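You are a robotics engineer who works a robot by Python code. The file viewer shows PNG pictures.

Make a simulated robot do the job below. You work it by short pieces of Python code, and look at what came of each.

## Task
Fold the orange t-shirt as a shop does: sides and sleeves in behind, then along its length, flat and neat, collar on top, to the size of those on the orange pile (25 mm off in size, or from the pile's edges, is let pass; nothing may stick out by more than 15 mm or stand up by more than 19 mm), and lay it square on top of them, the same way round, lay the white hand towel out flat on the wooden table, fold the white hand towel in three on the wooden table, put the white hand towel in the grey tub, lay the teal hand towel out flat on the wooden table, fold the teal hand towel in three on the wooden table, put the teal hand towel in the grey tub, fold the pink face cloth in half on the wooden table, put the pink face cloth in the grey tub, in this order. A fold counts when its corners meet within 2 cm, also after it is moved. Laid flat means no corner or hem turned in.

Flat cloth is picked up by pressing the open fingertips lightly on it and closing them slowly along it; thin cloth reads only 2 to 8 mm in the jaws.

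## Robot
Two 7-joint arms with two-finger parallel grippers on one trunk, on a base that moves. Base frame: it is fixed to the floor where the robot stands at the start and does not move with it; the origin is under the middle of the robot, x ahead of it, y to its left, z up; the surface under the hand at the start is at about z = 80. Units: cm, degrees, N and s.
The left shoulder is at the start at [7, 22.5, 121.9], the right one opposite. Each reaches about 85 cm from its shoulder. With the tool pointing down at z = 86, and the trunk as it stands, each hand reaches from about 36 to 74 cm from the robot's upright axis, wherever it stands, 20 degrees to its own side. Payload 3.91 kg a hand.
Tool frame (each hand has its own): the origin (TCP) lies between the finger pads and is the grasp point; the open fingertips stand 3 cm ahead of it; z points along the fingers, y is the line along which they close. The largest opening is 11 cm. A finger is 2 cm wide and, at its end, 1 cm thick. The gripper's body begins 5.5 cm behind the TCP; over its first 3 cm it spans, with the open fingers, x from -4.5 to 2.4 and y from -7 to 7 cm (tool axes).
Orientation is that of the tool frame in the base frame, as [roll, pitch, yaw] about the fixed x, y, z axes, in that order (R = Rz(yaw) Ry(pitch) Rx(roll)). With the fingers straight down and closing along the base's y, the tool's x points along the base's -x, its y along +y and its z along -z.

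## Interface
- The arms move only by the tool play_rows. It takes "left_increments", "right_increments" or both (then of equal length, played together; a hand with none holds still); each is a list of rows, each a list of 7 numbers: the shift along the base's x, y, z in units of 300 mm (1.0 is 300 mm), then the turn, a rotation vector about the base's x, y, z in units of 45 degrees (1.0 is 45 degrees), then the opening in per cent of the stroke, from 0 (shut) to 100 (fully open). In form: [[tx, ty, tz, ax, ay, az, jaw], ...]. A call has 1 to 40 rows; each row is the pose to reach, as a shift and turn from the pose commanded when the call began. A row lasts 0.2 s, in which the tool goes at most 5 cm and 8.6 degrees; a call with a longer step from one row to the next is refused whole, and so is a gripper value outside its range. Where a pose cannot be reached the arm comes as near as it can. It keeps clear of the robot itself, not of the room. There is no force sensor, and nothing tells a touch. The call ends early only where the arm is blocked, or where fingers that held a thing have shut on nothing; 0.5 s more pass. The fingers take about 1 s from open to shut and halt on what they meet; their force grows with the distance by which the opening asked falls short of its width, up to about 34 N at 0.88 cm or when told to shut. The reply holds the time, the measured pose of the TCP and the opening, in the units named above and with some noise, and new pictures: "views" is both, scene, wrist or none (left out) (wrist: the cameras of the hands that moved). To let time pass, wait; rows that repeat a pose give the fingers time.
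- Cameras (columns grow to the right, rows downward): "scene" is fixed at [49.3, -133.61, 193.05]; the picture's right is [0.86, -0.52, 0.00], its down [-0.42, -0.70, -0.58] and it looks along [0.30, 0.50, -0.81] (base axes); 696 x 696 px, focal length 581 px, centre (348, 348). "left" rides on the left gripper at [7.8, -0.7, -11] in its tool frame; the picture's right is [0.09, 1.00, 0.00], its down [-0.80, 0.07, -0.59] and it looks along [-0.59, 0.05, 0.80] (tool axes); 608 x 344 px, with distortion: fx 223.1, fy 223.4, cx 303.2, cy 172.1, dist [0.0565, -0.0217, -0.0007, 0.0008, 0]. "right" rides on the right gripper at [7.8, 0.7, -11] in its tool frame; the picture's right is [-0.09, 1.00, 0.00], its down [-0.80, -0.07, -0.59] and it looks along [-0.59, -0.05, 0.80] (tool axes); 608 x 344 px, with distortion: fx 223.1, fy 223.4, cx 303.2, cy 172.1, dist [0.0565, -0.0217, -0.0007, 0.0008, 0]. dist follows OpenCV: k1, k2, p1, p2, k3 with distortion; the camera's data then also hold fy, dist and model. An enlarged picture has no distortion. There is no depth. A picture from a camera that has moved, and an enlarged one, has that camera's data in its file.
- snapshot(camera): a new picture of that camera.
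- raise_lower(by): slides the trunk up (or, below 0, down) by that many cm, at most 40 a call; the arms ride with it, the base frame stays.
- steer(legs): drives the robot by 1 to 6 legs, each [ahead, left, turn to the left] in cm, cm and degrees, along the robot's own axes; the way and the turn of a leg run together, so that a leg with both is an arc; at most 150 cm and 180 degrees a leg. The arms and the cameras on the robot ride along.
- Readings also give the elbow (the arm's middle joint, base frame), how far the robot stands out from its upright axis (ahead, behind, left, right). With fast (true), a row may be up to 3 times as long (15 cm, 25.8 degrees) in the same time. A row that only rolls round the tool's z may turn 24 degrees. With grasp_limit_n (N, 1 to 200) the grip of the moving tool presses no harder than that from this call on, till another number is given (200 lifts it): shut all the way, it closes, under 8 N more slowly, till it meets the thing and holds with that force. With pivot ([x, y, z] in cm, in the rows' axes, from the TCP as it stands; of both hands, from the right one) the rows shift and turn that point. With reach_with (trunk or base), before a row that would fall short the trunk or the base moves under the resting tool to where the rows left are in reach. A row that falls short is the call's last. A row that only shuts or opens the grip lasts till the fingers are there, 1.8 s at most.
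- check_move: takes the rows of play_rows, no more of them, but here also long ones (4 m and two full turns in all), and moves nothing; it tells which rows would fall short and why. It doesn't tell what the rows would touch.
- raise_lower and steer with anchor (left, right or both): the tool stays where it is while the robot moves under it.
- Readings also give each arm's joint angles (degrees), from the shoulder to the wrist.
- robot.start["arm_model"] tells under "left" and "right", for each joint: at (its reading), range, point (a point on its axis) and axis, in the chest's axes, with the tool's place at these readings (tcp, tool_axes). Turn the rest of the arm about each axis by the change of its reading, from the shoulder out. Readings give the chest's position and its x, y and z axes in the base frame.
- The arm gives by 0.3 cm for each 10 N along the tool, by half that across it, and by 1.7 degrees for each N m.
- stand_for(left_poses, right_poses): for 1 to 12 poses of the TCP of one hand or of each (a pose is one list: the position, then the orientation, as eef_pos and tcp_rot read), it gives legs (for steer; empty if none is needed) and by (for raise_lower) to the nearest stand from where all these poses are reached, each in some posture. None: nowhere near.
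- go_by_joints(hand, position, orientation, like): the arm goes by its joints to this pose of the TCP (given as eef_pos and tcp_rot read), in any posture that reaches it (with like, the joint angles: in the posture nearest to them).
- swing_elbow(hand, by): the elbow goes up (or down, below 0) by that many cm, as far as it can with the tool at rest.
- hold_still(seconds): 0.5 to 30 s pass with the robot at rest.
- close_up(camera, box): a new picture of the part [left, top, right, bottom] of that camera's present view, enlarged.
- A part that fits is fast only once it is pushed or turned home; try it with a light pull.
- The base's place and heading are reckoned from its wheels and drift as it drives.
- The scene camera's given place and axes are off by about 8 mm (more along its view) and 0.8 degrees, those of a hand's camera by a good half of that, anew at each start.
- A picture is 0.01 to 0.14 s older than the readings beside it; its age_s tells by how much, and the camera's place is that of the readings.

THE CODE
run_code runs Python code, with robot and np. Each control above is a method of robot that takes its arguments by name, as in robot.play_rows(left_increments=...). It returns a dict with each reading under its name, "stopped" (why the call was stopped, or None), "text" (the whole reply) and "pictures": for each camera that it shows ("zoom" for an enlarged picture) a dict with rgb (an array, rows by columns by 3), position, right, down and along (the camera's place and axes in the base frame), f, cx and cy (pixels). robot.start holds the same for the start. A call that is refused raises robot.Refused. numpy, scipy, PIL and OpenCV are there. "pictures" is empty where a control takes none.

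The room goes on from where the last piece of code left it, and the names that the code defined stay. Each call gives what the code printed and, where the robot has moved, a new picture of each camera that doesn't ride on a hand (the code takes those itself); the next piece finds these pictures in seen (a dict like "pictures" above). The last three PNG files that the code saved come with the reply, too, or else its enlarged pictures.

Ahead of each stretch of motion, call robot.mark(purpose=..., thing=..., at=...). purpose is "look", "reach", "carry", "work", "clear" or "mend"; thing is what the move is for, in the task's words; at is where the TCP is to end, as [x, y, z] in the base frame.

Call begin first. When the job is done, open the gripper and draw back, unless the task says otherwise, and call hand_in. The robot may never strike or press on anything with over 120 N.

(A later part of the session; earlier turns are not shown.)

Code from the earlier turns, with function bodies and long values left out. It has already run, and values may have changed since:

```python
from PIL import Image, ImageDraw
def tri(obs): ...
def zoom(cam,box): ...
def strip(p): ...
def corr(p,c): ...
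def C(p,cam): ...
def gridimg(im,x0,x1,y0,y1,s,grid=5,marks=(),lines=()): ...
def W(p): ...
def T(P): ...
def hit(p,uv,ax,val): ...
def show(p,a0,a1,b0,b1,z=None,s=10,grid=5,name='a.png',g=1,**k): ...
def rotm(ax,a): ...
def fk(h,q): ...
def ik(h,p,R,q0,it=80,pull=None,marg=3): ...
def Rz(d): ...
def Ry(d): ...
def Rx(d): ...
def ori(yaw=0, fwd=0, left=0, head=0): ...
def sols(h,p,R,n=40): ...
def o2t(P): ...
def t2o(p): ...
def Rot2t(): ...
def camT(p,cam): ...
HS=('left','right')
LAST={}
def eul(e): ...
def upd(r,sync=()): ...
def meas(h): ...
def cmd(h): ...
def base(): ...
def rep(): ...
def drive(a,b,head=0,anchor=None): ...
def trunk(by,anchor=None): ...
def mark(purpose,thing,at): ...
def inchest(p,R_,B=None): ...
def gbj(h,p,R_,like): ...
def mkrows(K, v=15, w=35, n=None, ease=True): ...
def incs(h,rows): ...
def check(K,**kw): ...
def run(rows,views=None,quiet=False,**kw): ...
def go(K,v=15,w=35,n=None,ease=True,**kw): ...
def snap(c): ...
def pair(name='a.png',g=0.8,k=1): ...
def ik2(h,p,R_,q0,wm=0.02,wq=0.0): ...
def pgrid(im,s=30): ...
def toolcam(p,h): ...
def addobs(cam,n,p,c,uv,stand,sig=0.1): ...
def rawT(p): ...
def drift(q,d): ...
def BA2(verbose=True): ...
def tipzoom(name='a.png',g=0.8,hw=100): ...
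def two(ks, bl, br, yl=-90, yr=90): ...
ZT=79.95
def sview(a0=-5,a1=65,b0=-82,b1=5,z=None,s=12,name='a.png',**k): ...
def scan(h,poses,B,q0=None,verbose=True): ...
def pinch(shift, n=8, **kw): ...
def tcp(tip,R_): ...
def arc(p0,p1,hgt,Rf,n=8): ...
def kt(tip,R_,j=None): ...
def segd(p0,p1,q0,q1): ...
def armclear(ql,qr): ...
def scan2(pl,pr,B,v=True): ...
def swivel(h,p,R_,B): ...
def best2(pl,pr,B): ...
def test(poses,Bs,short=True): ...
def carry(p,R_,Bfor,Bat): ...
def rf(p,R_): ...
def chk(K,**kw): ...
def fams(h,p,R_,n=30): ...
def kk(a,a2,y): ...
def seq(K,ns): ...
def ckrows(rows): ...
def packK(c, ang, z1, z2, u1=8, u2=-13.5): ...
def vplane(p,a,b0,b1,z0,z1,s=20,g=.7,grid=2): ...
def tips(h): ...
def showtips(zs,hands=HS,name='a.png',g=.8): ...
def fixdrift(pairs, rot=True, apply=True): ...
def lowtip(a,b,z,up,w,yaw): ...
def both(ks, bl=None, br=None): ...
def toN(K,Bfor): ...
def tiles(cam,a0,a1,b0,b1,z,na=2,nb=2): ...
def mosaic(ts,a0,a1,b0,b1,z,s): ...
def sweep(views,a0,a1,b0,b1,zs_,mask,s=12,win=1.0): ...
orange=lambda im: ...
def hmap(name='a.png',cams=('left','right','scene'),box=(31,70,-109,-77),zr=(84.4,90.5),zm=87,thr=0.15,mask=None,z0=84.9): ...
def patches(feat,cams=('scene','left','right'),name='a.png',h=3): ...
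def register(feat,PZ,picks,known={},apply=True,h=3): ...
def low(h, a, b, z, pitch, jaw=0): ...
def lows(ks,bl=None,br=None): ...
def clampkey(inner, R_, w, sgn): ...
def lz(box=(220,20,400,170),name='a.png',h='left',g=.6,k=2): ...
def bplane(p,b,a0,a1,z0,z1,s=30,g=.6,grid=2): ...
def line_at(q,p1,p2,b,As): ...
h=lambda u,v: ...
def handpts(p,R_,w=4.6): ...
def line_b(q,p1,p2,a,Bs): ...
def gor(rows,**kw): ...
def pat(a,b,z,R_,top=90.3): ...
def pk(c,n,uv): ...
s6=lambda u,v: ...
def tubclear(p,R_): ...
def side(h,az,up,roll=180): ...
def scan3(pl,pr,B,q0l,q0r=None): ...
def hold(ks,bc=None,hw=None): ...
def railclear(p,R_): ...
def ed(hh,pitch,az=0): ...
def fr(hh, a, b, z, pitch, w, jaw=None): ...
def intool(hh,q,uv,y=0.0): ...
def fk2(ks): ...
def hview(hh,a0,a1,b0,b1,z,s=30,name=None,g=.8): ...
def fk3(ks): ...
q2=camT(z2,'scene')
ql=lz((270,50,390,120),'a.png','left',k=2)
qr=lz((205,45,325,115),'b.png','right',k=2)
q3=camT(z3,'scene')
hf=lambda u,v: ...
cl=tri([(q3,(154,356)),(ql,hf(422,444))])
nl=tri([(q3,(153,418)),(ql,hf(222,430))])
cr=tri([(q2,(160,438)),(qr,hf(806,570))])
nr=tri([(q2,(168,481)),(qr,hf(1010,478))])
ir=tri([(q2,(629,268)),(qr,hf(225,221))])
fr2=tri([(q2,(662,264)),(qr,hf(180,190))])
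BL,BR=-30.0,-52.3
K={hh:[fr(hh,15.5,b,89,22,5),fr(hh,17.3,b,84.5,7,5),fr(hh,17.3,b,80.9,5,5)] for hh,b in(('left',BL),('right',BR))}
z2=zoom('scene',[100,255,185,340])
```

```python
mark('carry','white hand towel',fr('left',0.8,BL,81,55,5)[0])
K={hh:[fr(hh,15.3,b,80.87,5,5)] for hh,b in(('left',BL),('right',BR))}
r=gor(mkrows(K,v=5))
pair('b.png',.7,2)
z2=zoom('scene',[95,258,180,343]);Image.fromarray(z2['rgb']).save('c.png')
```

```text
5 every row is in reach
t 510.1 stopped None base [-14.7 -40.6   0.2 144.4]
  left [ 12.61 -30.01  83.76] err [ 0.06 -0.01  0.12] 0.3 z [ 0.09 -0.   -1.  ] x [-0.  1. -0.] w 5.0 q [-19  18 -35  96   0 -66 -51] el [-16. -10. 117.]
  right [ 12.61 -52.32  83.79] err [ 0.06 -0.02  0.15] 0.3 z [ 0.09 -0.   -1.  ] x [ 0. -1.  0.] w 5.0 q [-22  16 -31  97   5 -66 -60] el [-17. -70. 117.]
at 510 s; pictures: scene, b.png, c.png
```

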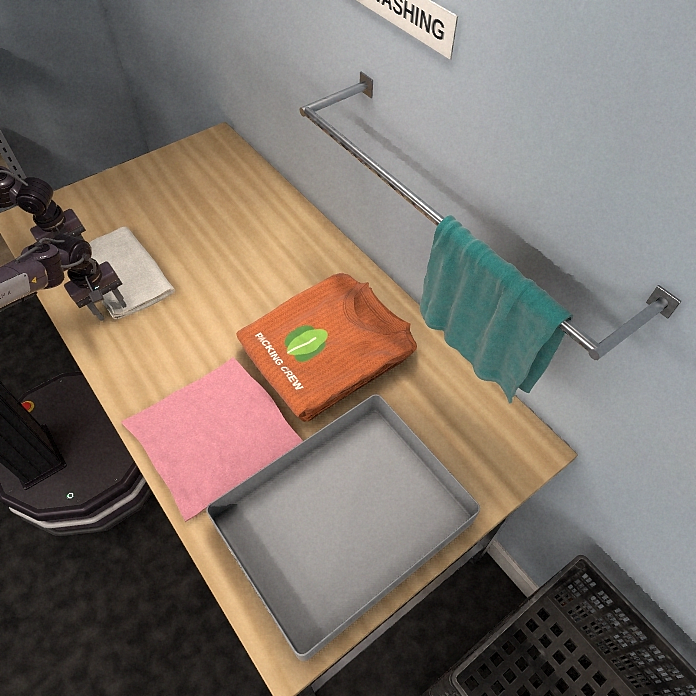

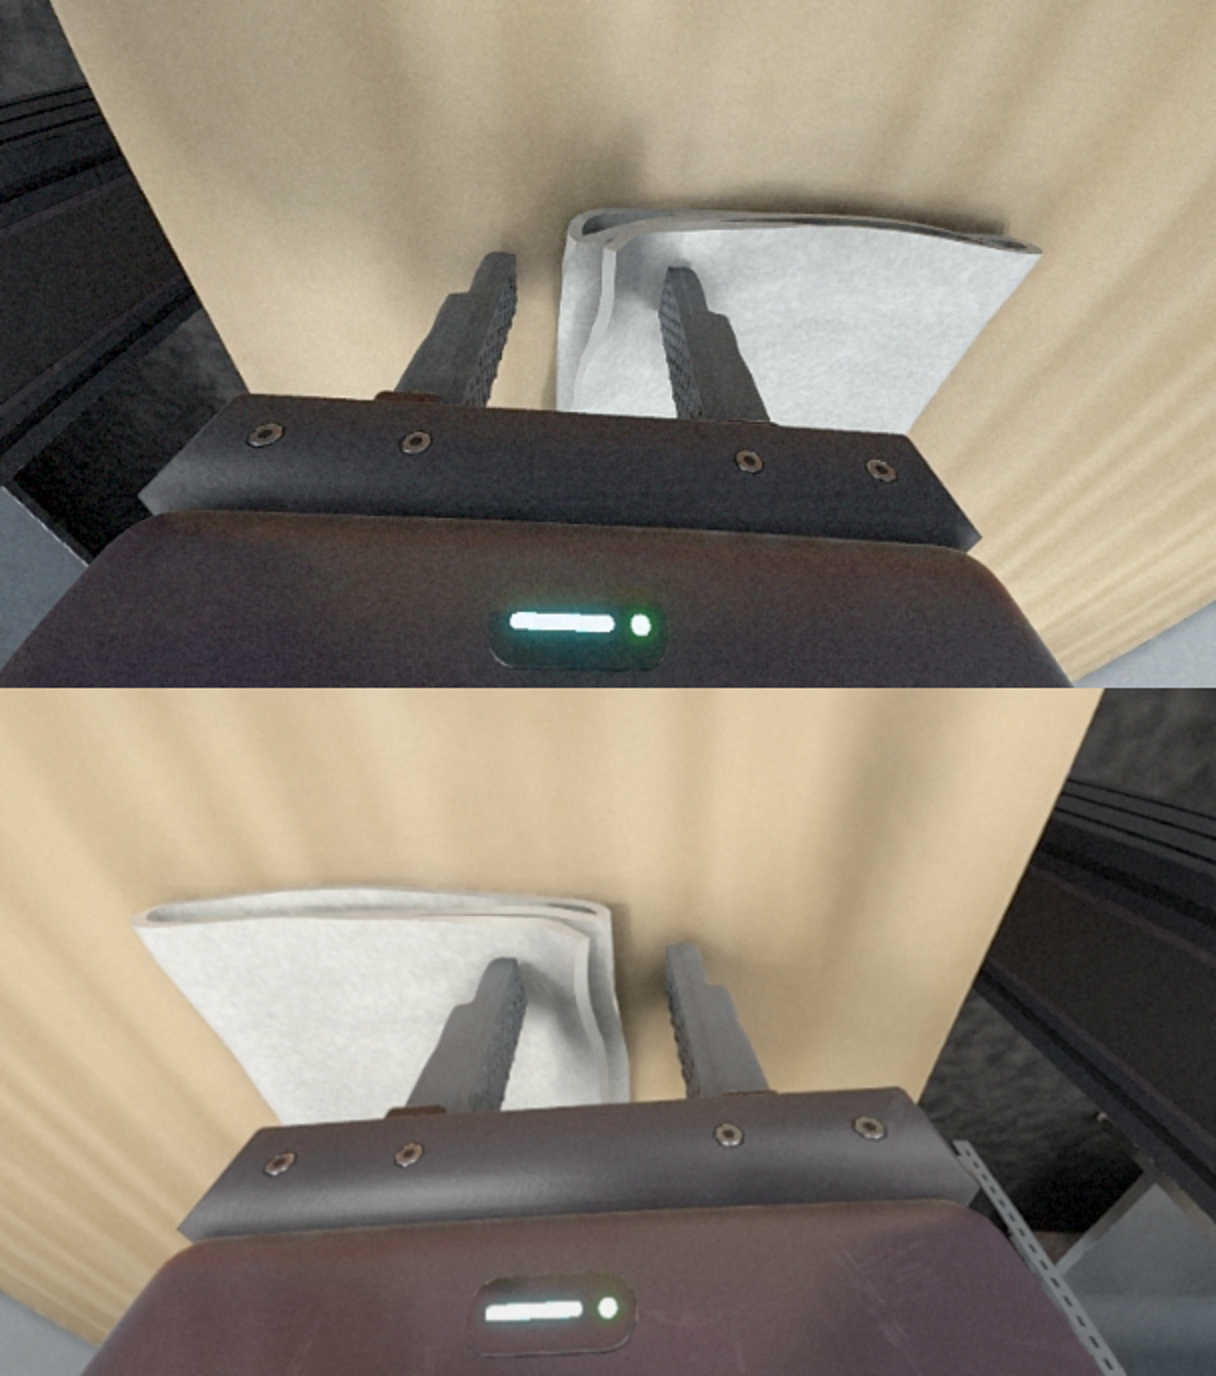

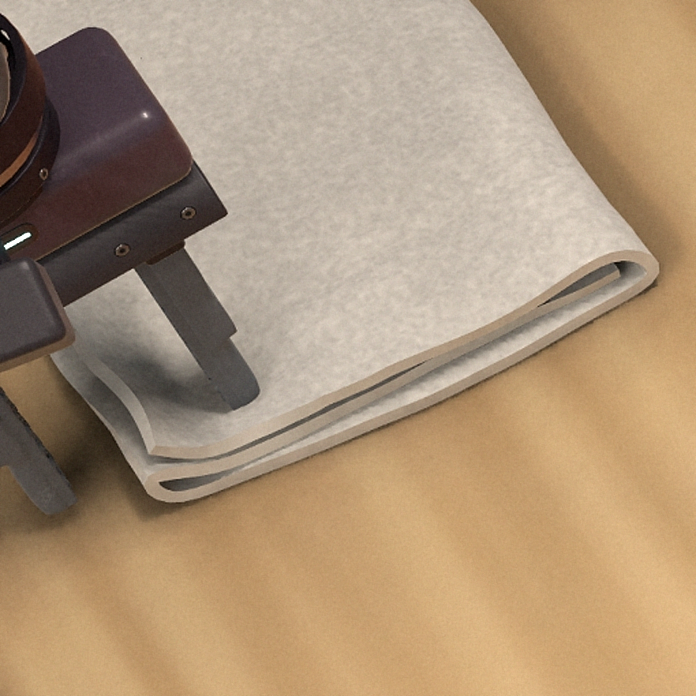

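```python
B=base();drive(B[0]-11,B[1],B[2])
for hh in HS:
    I=hview(hh,-5,22,*((-38,-23) if hh=='left' else (-58,-43)),ZT,s=28);globals()['I'+hh]=I
Image.fromarray(np.hstack([np.array(Ileft),np.array(Iright)])).save('a.png')
pair('b.png',.7,2)
```

```text
t 511.9 stopped None base [-25.7 -40.7   0.2 144.4]
  left [  1.68 -29.97  83.75] err [0. 0. 0.] 0.0 z [ 0.09 -0.   -1.  ] x [-0.  1. -0.] w 5.0 q [-19  18 -35  96   0 -66 -51] el [-27. -10. 117.]
  right [  1.69 -52.32  83.73] err [0. 0. 0.] 0.0 z [ 0.09 -0.   -1.  ] x [ 0. -1.  0.] w 4.96 q [-22  16 -31  97   5 -66 -60] el [-28. -70. 117.]
at 512 s; pictures: scene, a.png, b.png
```

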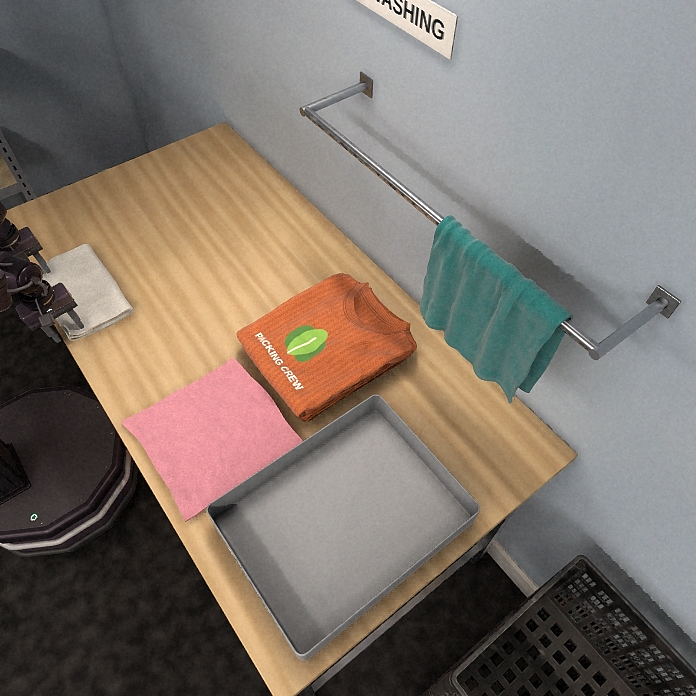

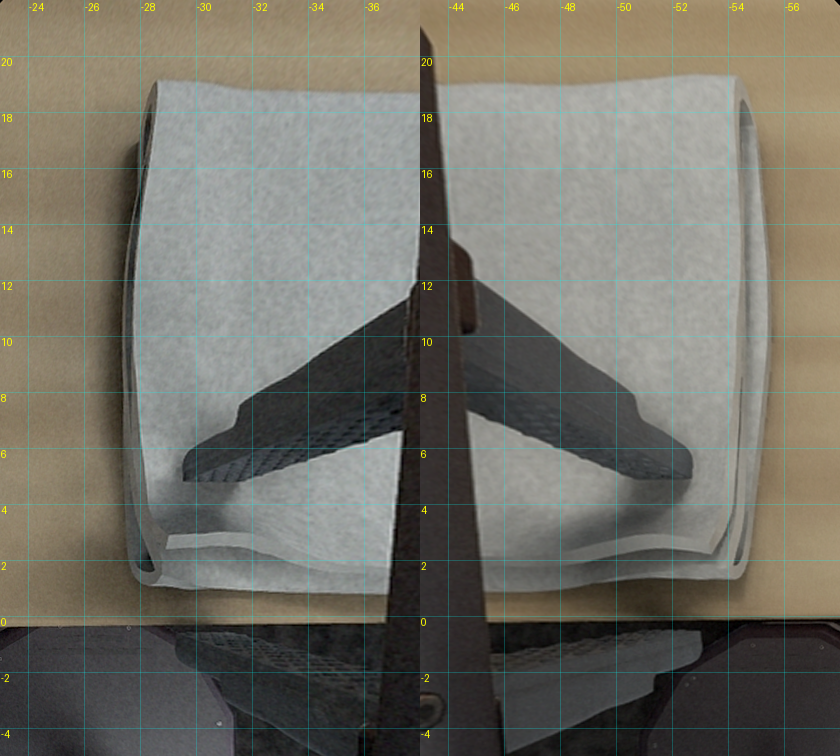

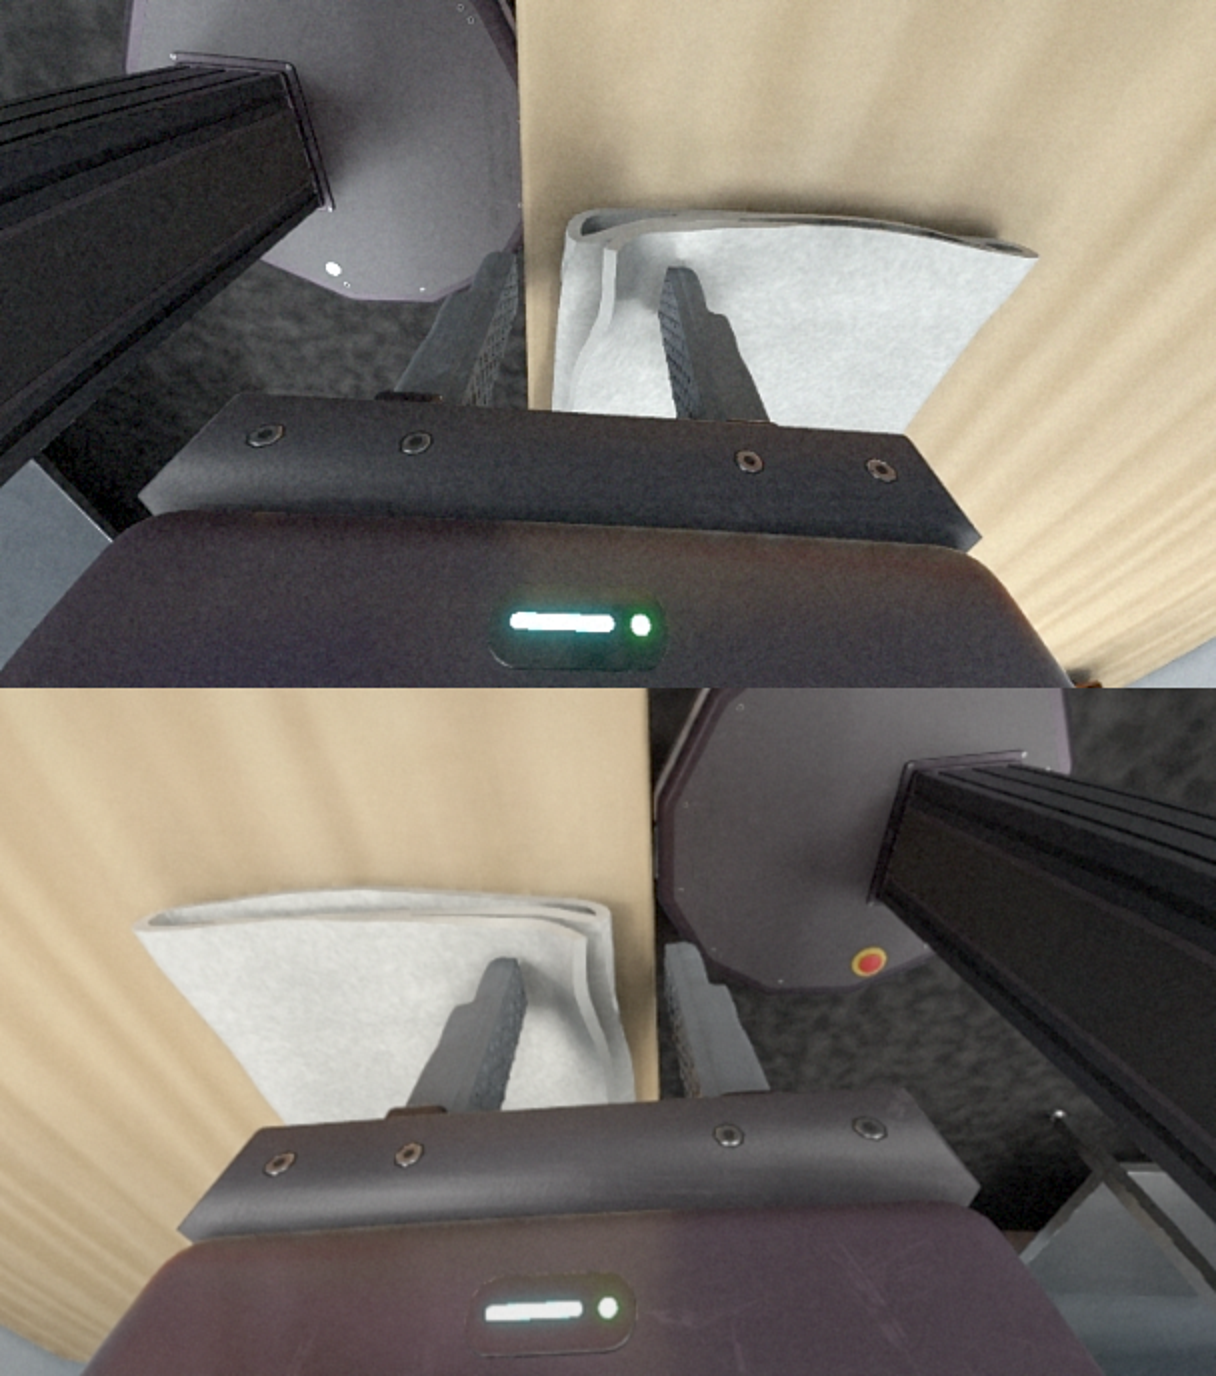

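```python
mark('reach','white hand towel',fr('left',0.35,BL,81.3,55,1.1)[0])
K={hh:[fr(hh,3.4,b,80.9,25,5),fr(hh,2.0,b,80.87,42,5),fr(hh,0.55,b,80.87,55,5),fr(hh,0.35,b,81.3,55,4.2),fr(hh,0.35,b,81.3,55,1.1,0),fr(hh,0.35,b,81.3,55,1.1,0)] for hh,b in(('left',BL),('right',BR))}
r=gor(seq(K,[4,3,3,1,4,1]))
pair('b.png',.7,2)
z2=zoom('scene',[40,285,125,370]);Image.fromarray(z2['rgb']).save('c.png')
```

```text
16 every row is in reach
t 515.8 stopped None base [-25.7 -40.7   0.2 144.4]
  left [ -2.55 -30.05  82.61] err [-0.13 -0.05  0.04] 0.3 z [ 0.82  0.   -0.58] x [0. 1. 0.] w 0.75 q [-19  21 -71  74  62  -8 -54] el [-27.  -9. 117.]
  right [ -2.45 -52.31  82.65] err [-0.03 -0.01  0.08] 0.2 z [ 0.82 -0.   -0.57] x [-0. -1.  0.] w 0.88 q [-26  20 -59  77  55  -1 -59] el [-30. -72. 118.]
at 516 s; pictures: scene, b.png, c.png
```

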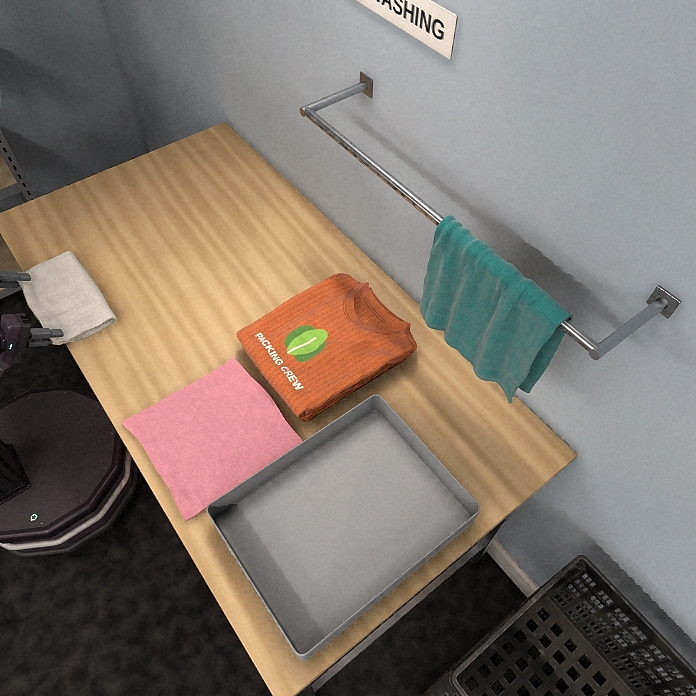

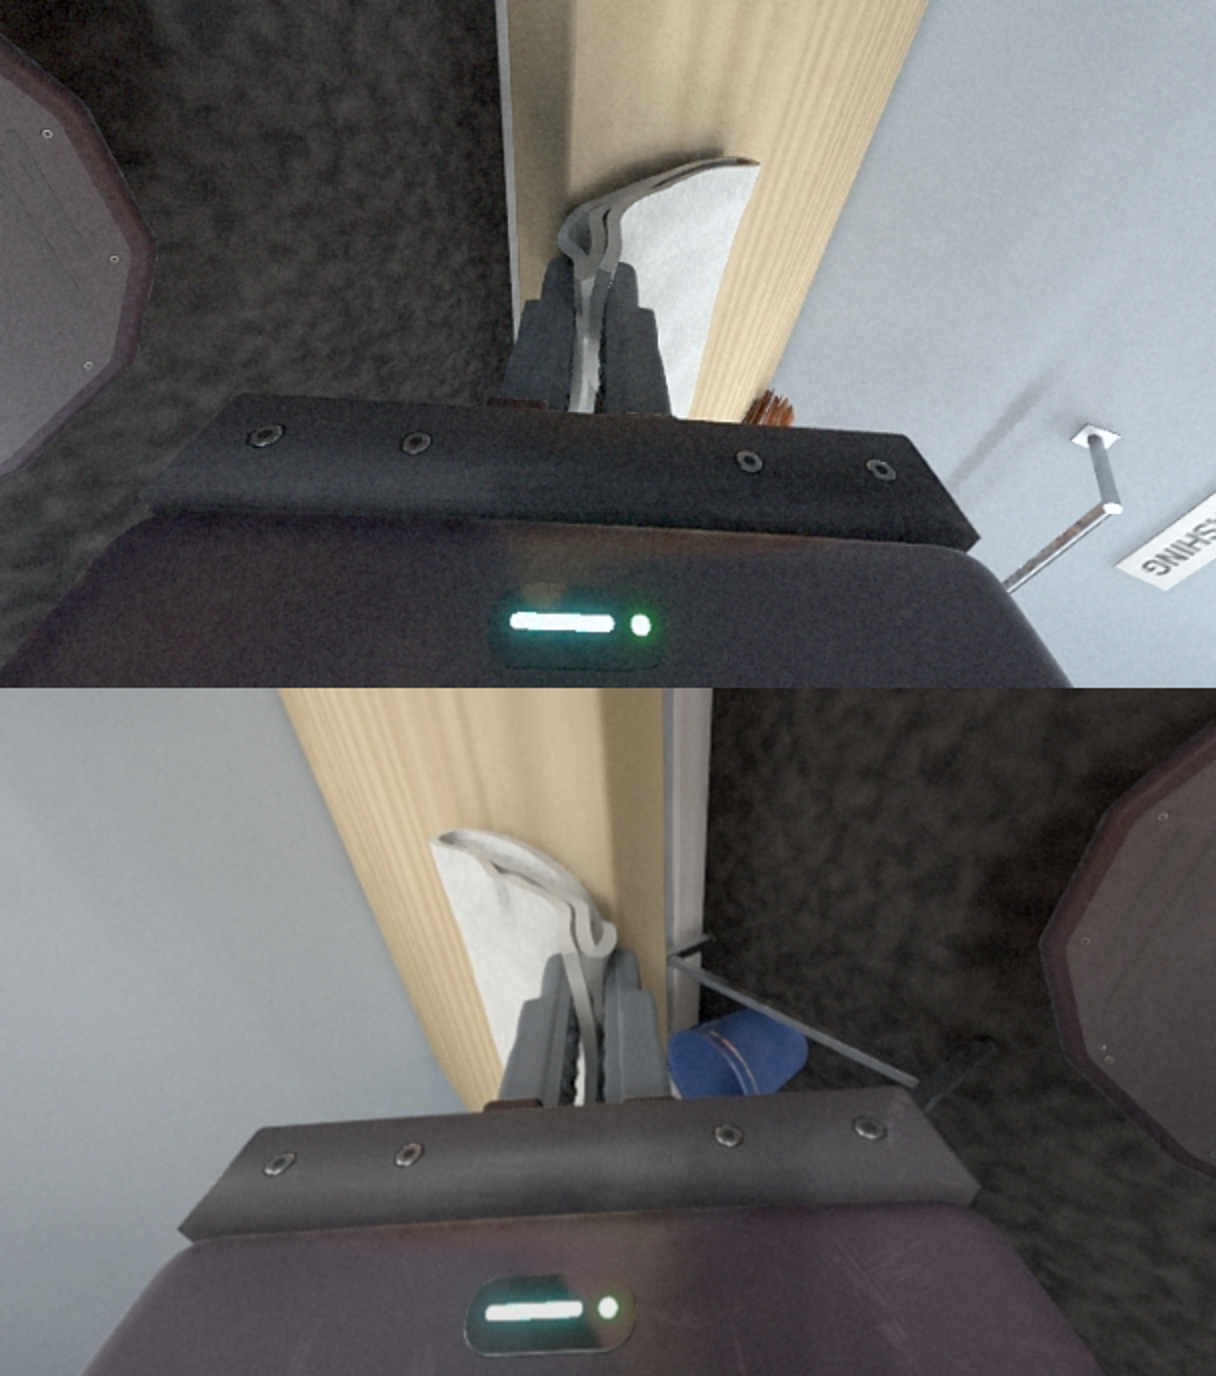

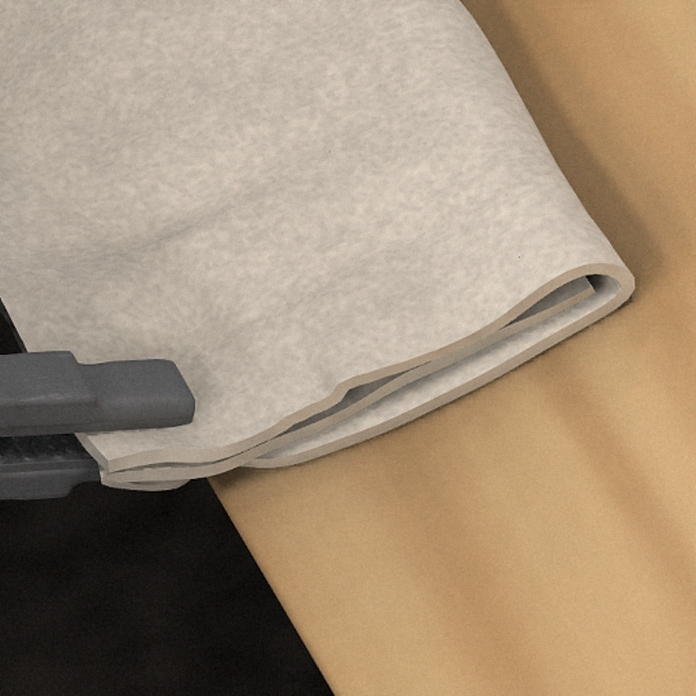

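```python
mark('carry','white hand towel',(31,-116.6,84.6))
def fk1(ks,bl=None,br=None):
    bl=BL if bl is None else bl;br=BR if br is None else br
    return {hh:[kt((k[0],b,k[1]),ed(hh,k[2]),k[3] if len(k)>3 else None) for k in ks] for hh,b in(('left',bl),('right',br))}
r=gor(mkrows(fk1([(1.8,86,50),(6.5,92,38),(12.5,97,28),(20,105,22)]),v=13))
pair('b.png',.7,2)
z2=zoom('scene',[20,170,190,340]);Image.fromarray(z2['rgb']).save('c.png')
```

```text
15 every row is in reach
t 519.8 stopped None base [-25.7 -40.7   0.2 144.4]
  left [ 18.94 -30.   107.77] err [ 0.06  0.   -0.01] 0.2 z [ 0.37 -0.   -0.93] x [-0.  1. -0.] w 0.75 q [  2  16 -36 118  28 -92 -80] el [-16. -11. 115.]
  right [ 18.86 -52.37 107.74] err [-0.01 -0.07 -0.04] 0.2 z [ 0.37  0.   -0.93] x [ 0. -1. -0.] w 0.82 q [  0  17 -34 119  33 -91 -84] el [-17. -71. 115.]
at 520 s; pictures: scene, b.png, c.png
```

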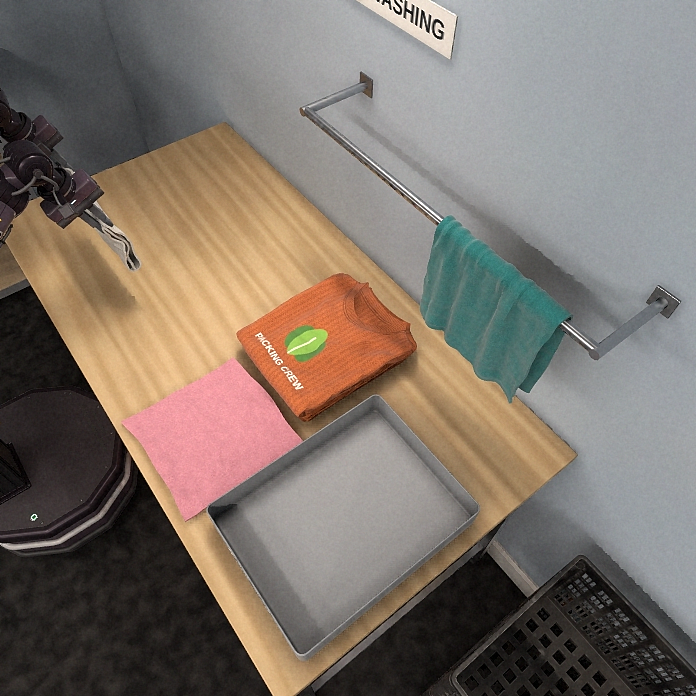

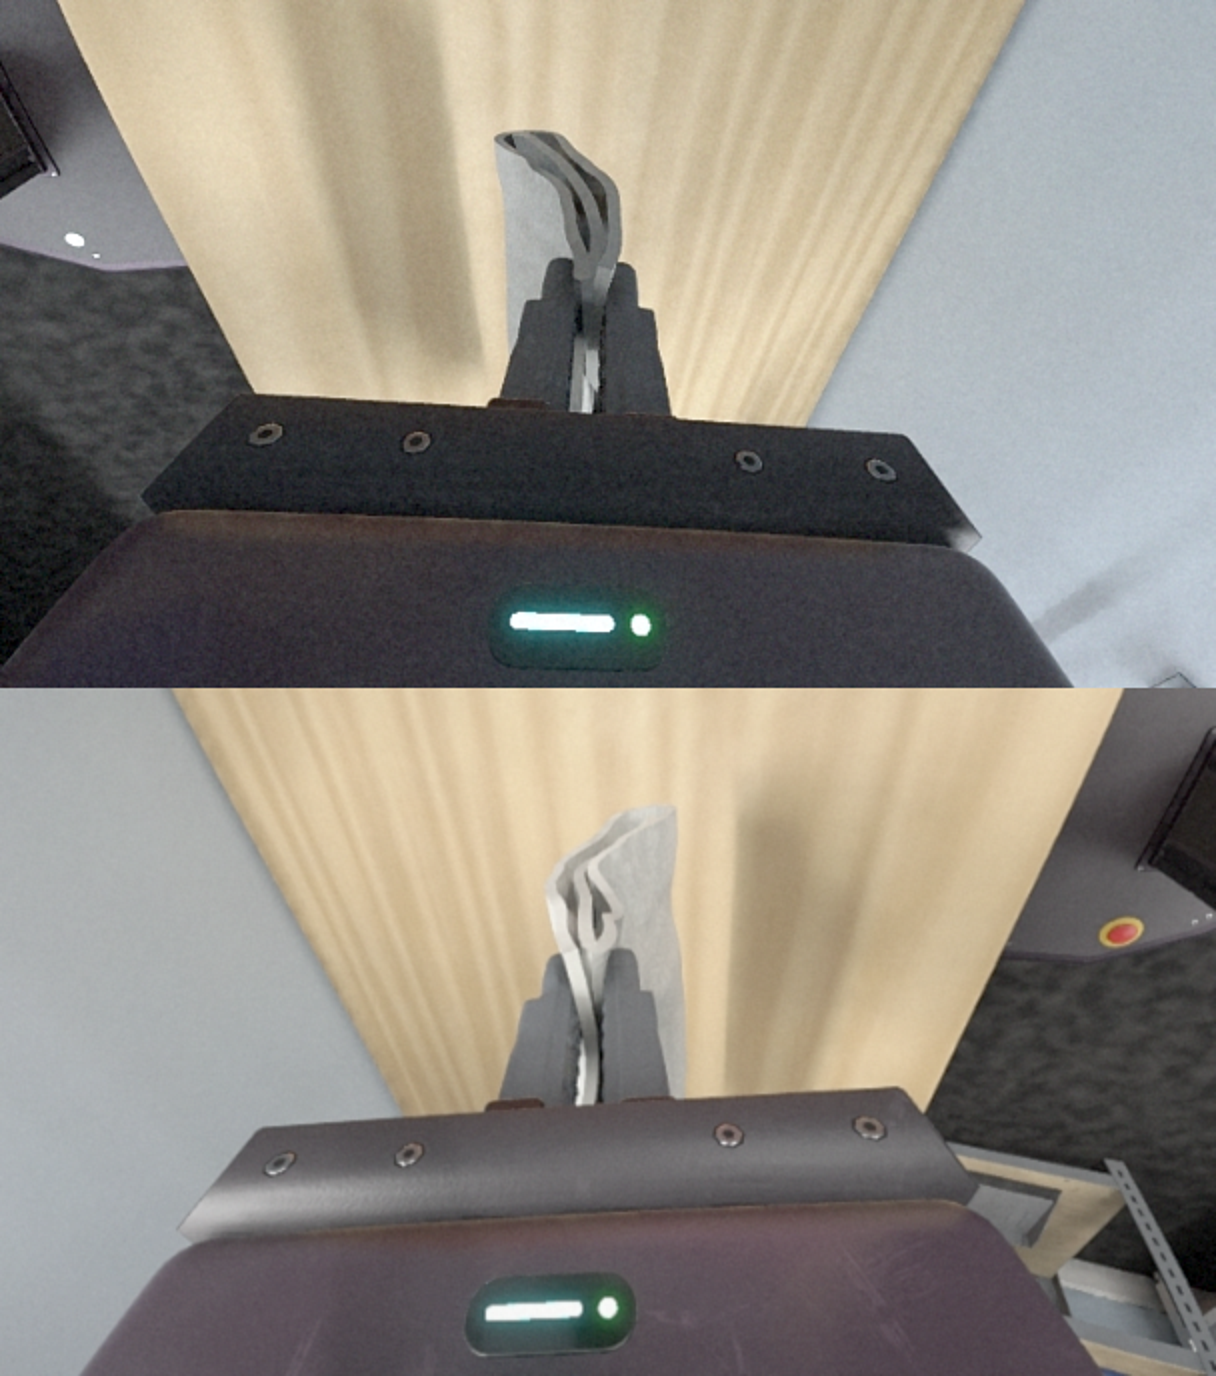

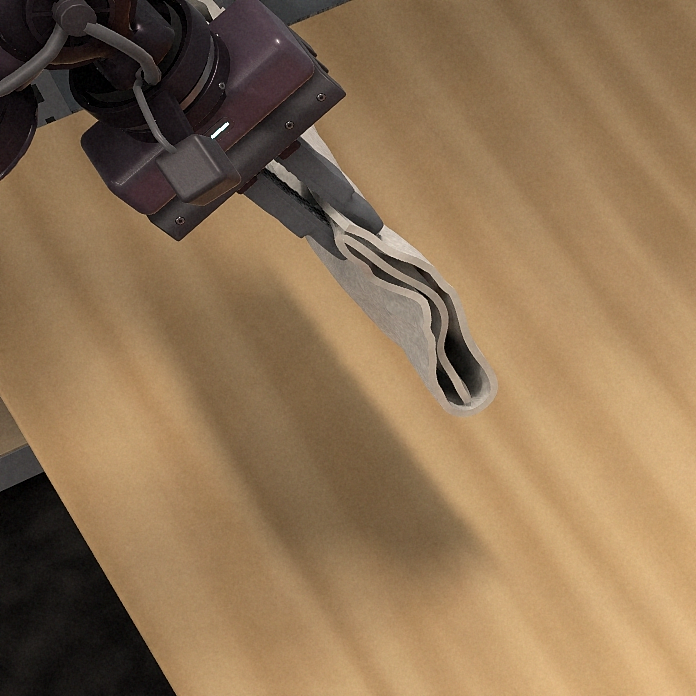

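```python
r=drive(-25.7,-127.0,0)
pair('b.png',.7,2)
z2=zoom('scene',[170,370,500,680]);showtips(z2,name='c.png')
```

```text
t 525.5 stopped None base [ -25.9 -125.6   -0.2  144.4]
  left [  18.65 -115.19  107.76] err [0. 0. 0.] 0.0 z [ 0.37 -0.01 -0.93] x [ 0.01  1.   -0.01] w 0.75 q [  2  16 -36 118  28 -92 -80] el [-16. -96. 115.]
  right [  18.36 -137.55  107.74] err [0. 0. 0.] 0.0 z [ 0.37 -0.   -0.93] x [-0.01 -1.    0.  ] w 0.82 q [  0  17 -35 119  33 -91 -84] el [ -17. -156.  116.]
left (-1, -1) [  19.4 -116.2  104.8] 188.3 179.5
left (-1, 1) [  19.4 -114.3  104.8] 175.8 161.9
left (1, -1) [  20.1 -116.2  105.1] 195.5 173.1
left (1, 1) [  20.1 -114.3  105.1] 182.9 155.6
right (-1, -1) [  19.9 -136.6  105.1] 345.5 385.8
right (-1, 1) [  19.9 -138.5  105.1] 361.2 407.9
right (1, -1) [  19.1 -136.6  104.8] 336.9 393.5
right (1, 1) [  19.1 -138.5  104.8] 352.5 415.7
at 526 s; pictures: scene, b.png, c.png
```

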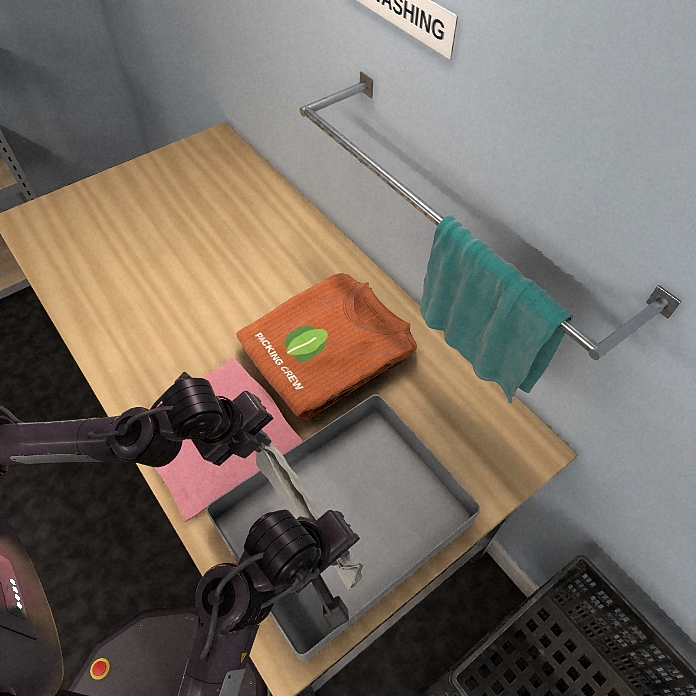

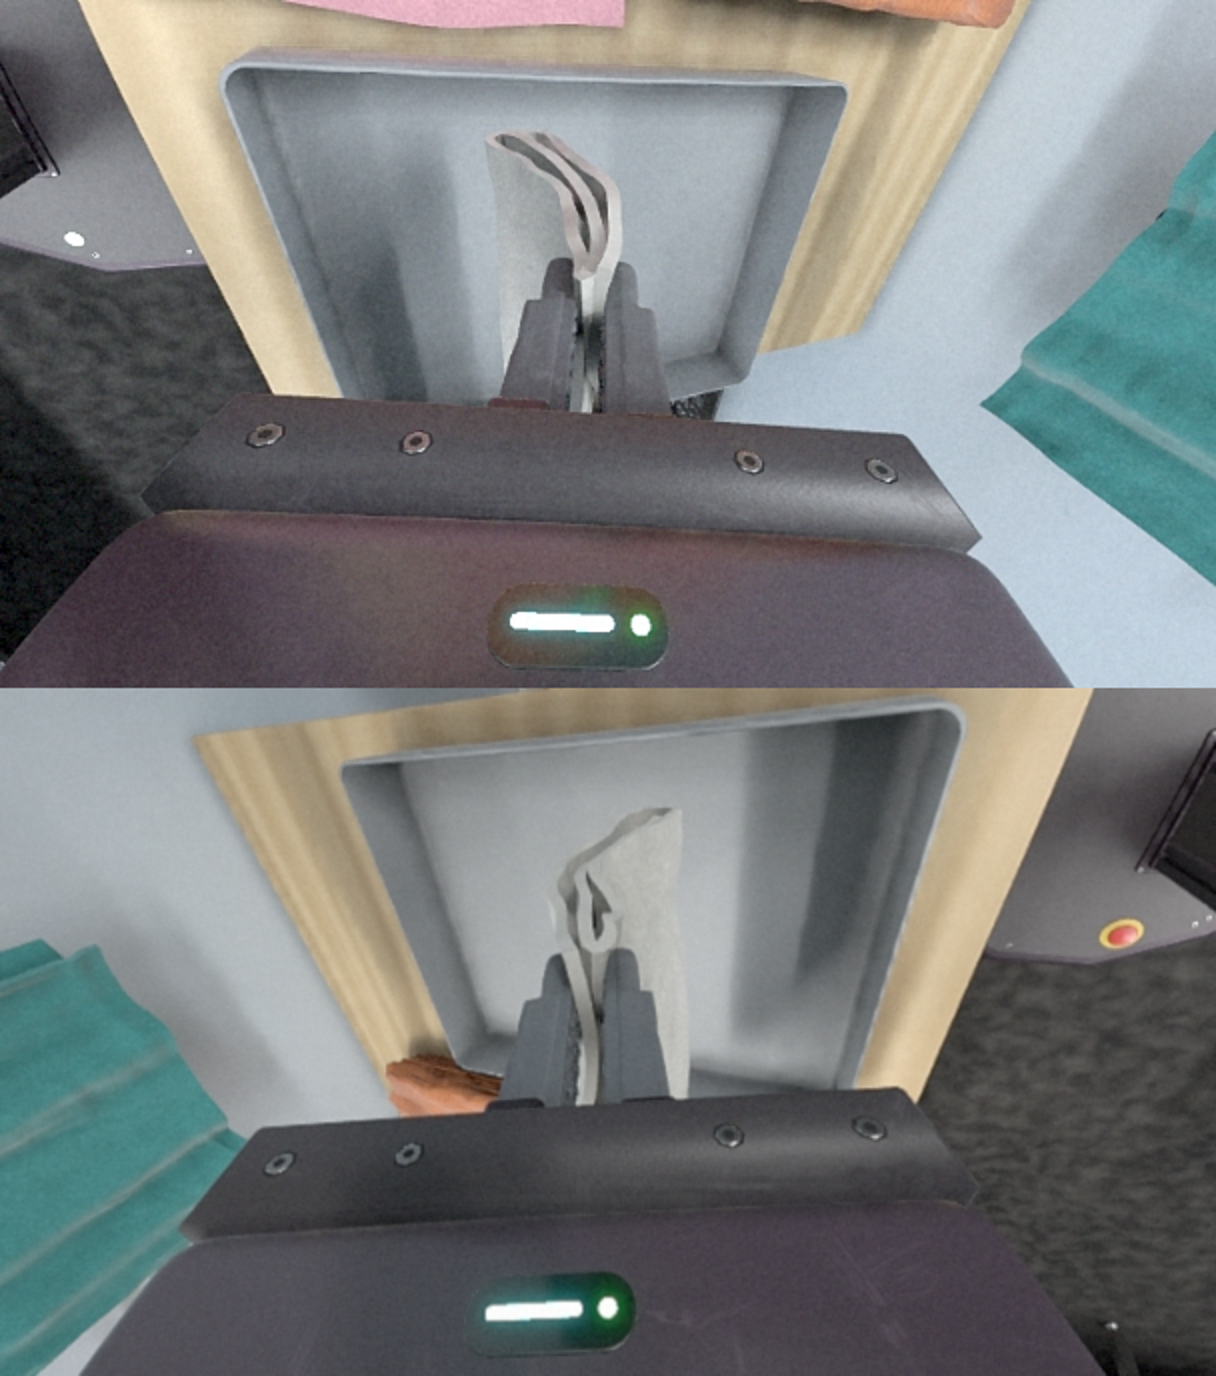

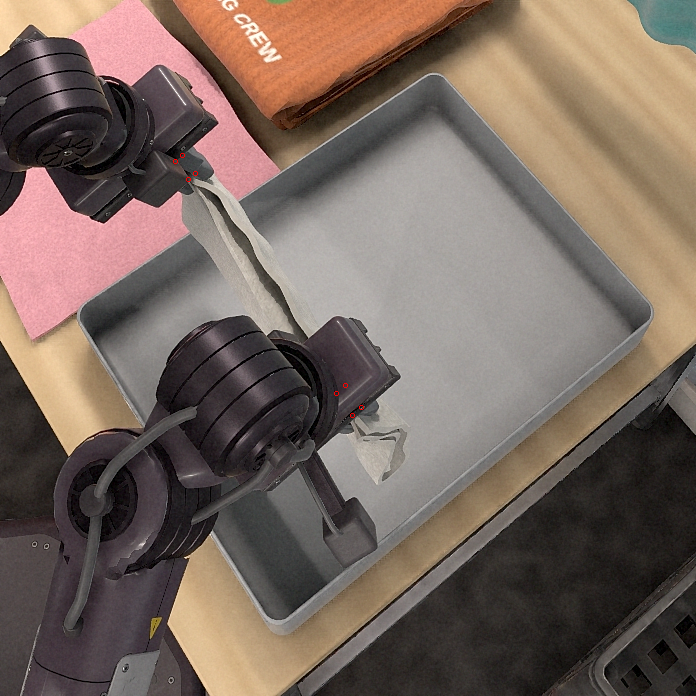

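```python
I1=hview('left',3,53,-118,-106,87.3,s=22);I2=hview('right',3,53,-150,-138,87.3,s=22)
I3=sview(3,53,-118,-106,z=87.3,s=22,name=None,grid=2);I4=sview(3,53,-150,-138,z=87.3,s=22,name=None,grid=2)
Image.fromarray(np.hstack([np.array(i) for i in(I1,I3,I2,I4)])).save('a.png')
```

```text
at 526 s; pictures: a.png
```

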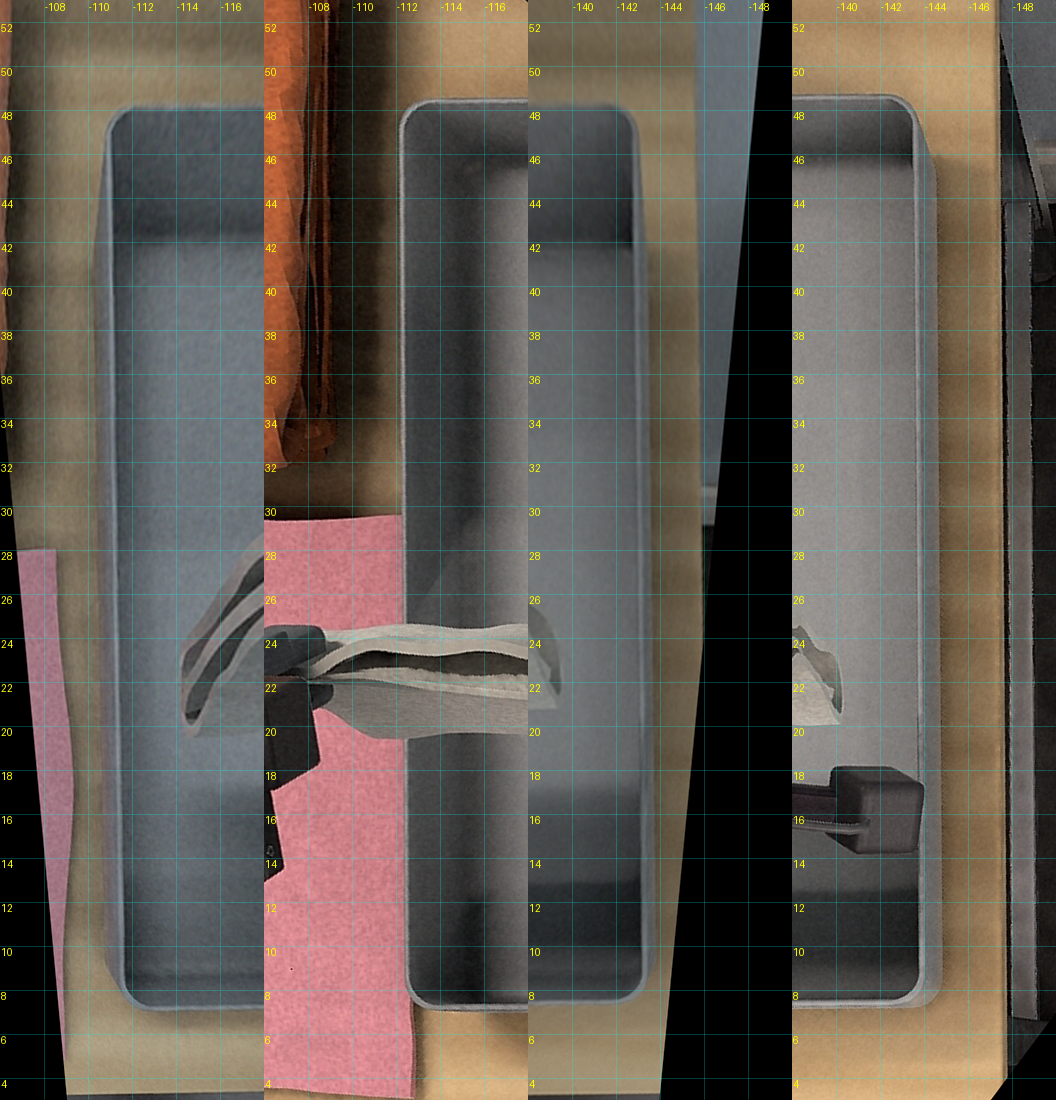

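```python
fixdrift([((46,-111.0),(46.3,-112.2)),((10,-111.55),(10.1,-112.5)),((46,-142.85),(46.35,-143.55)),((10,-143.2),(10.05,-143.85))]);rep()
BL,BR=-116.5,-138.8
mark('carry','white hand towel',(30.3,BL,84))
r=gor(mkrows(fk1([(32,103.5,25),(41,99,30),(42.3,93.8,35),(39.2,89.6,42),(35.6,85.4,46),(32.6,82.0,48)]),v=11))
pair('b.png',.7,2)
z2=zoom('scene',[280,380,500,600]);Image.fromarray(z2['rgb']).save('c.png')
```

```text
[[0.3, -1.2], [0.1, -0.95], [0.35, -0.7], [0.05, -0.65]]
drift step [ 0.34 -0.87 -0.12]
DR [ 0.39 -3.32 -1.37]
t 525.5 stopped None base [ -25.7 -126.4   -0.3  144.4]
  left [  18.87 -116.05  107.76] err [0. 0. 0.] 0.0 z [ 0.37 -0.01 -0.93] x [ 0.01  1.   -0.01] w 0.75 q [  2  16 -36 118  28 -92 -80] el [-16. -97. 115.]
  right [  18.54 -138.4   107.74] err [0. 0. 0.] 0.0 z [ 0.37 -0.   -0.93] x [-0.01 -1.    0.  ] w 0.82 q [  0  17 -35 119  33 -91 -84] el [ -17. -157.  116.]
22 every row is in reach
t 530.8 stopped None base [ -25.7 -126.4   -0.3  144.4]
  left [  30.29 -116.65   84.02] err [-0.08 -0.15  0.01] 0.3 z [ 0.74  0.   -0.67] x [-0.  1.  0.] w 0.71 q [  7  -4 -22  55  18 -16 -80] el [ -13. -107.  115.]
  right [  30.34 -138.85   83.99] err [-0.03 -0.05 -0.02] 0.3 z [ 0.74  0.   -0.67] x [ 0. -1.  0.] w 0.82 q [  5  -6 -13  57  13 -15 -88] el [ -14. -146.  115.]
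at 531 s; pictures: scene, b.png, c.png
```

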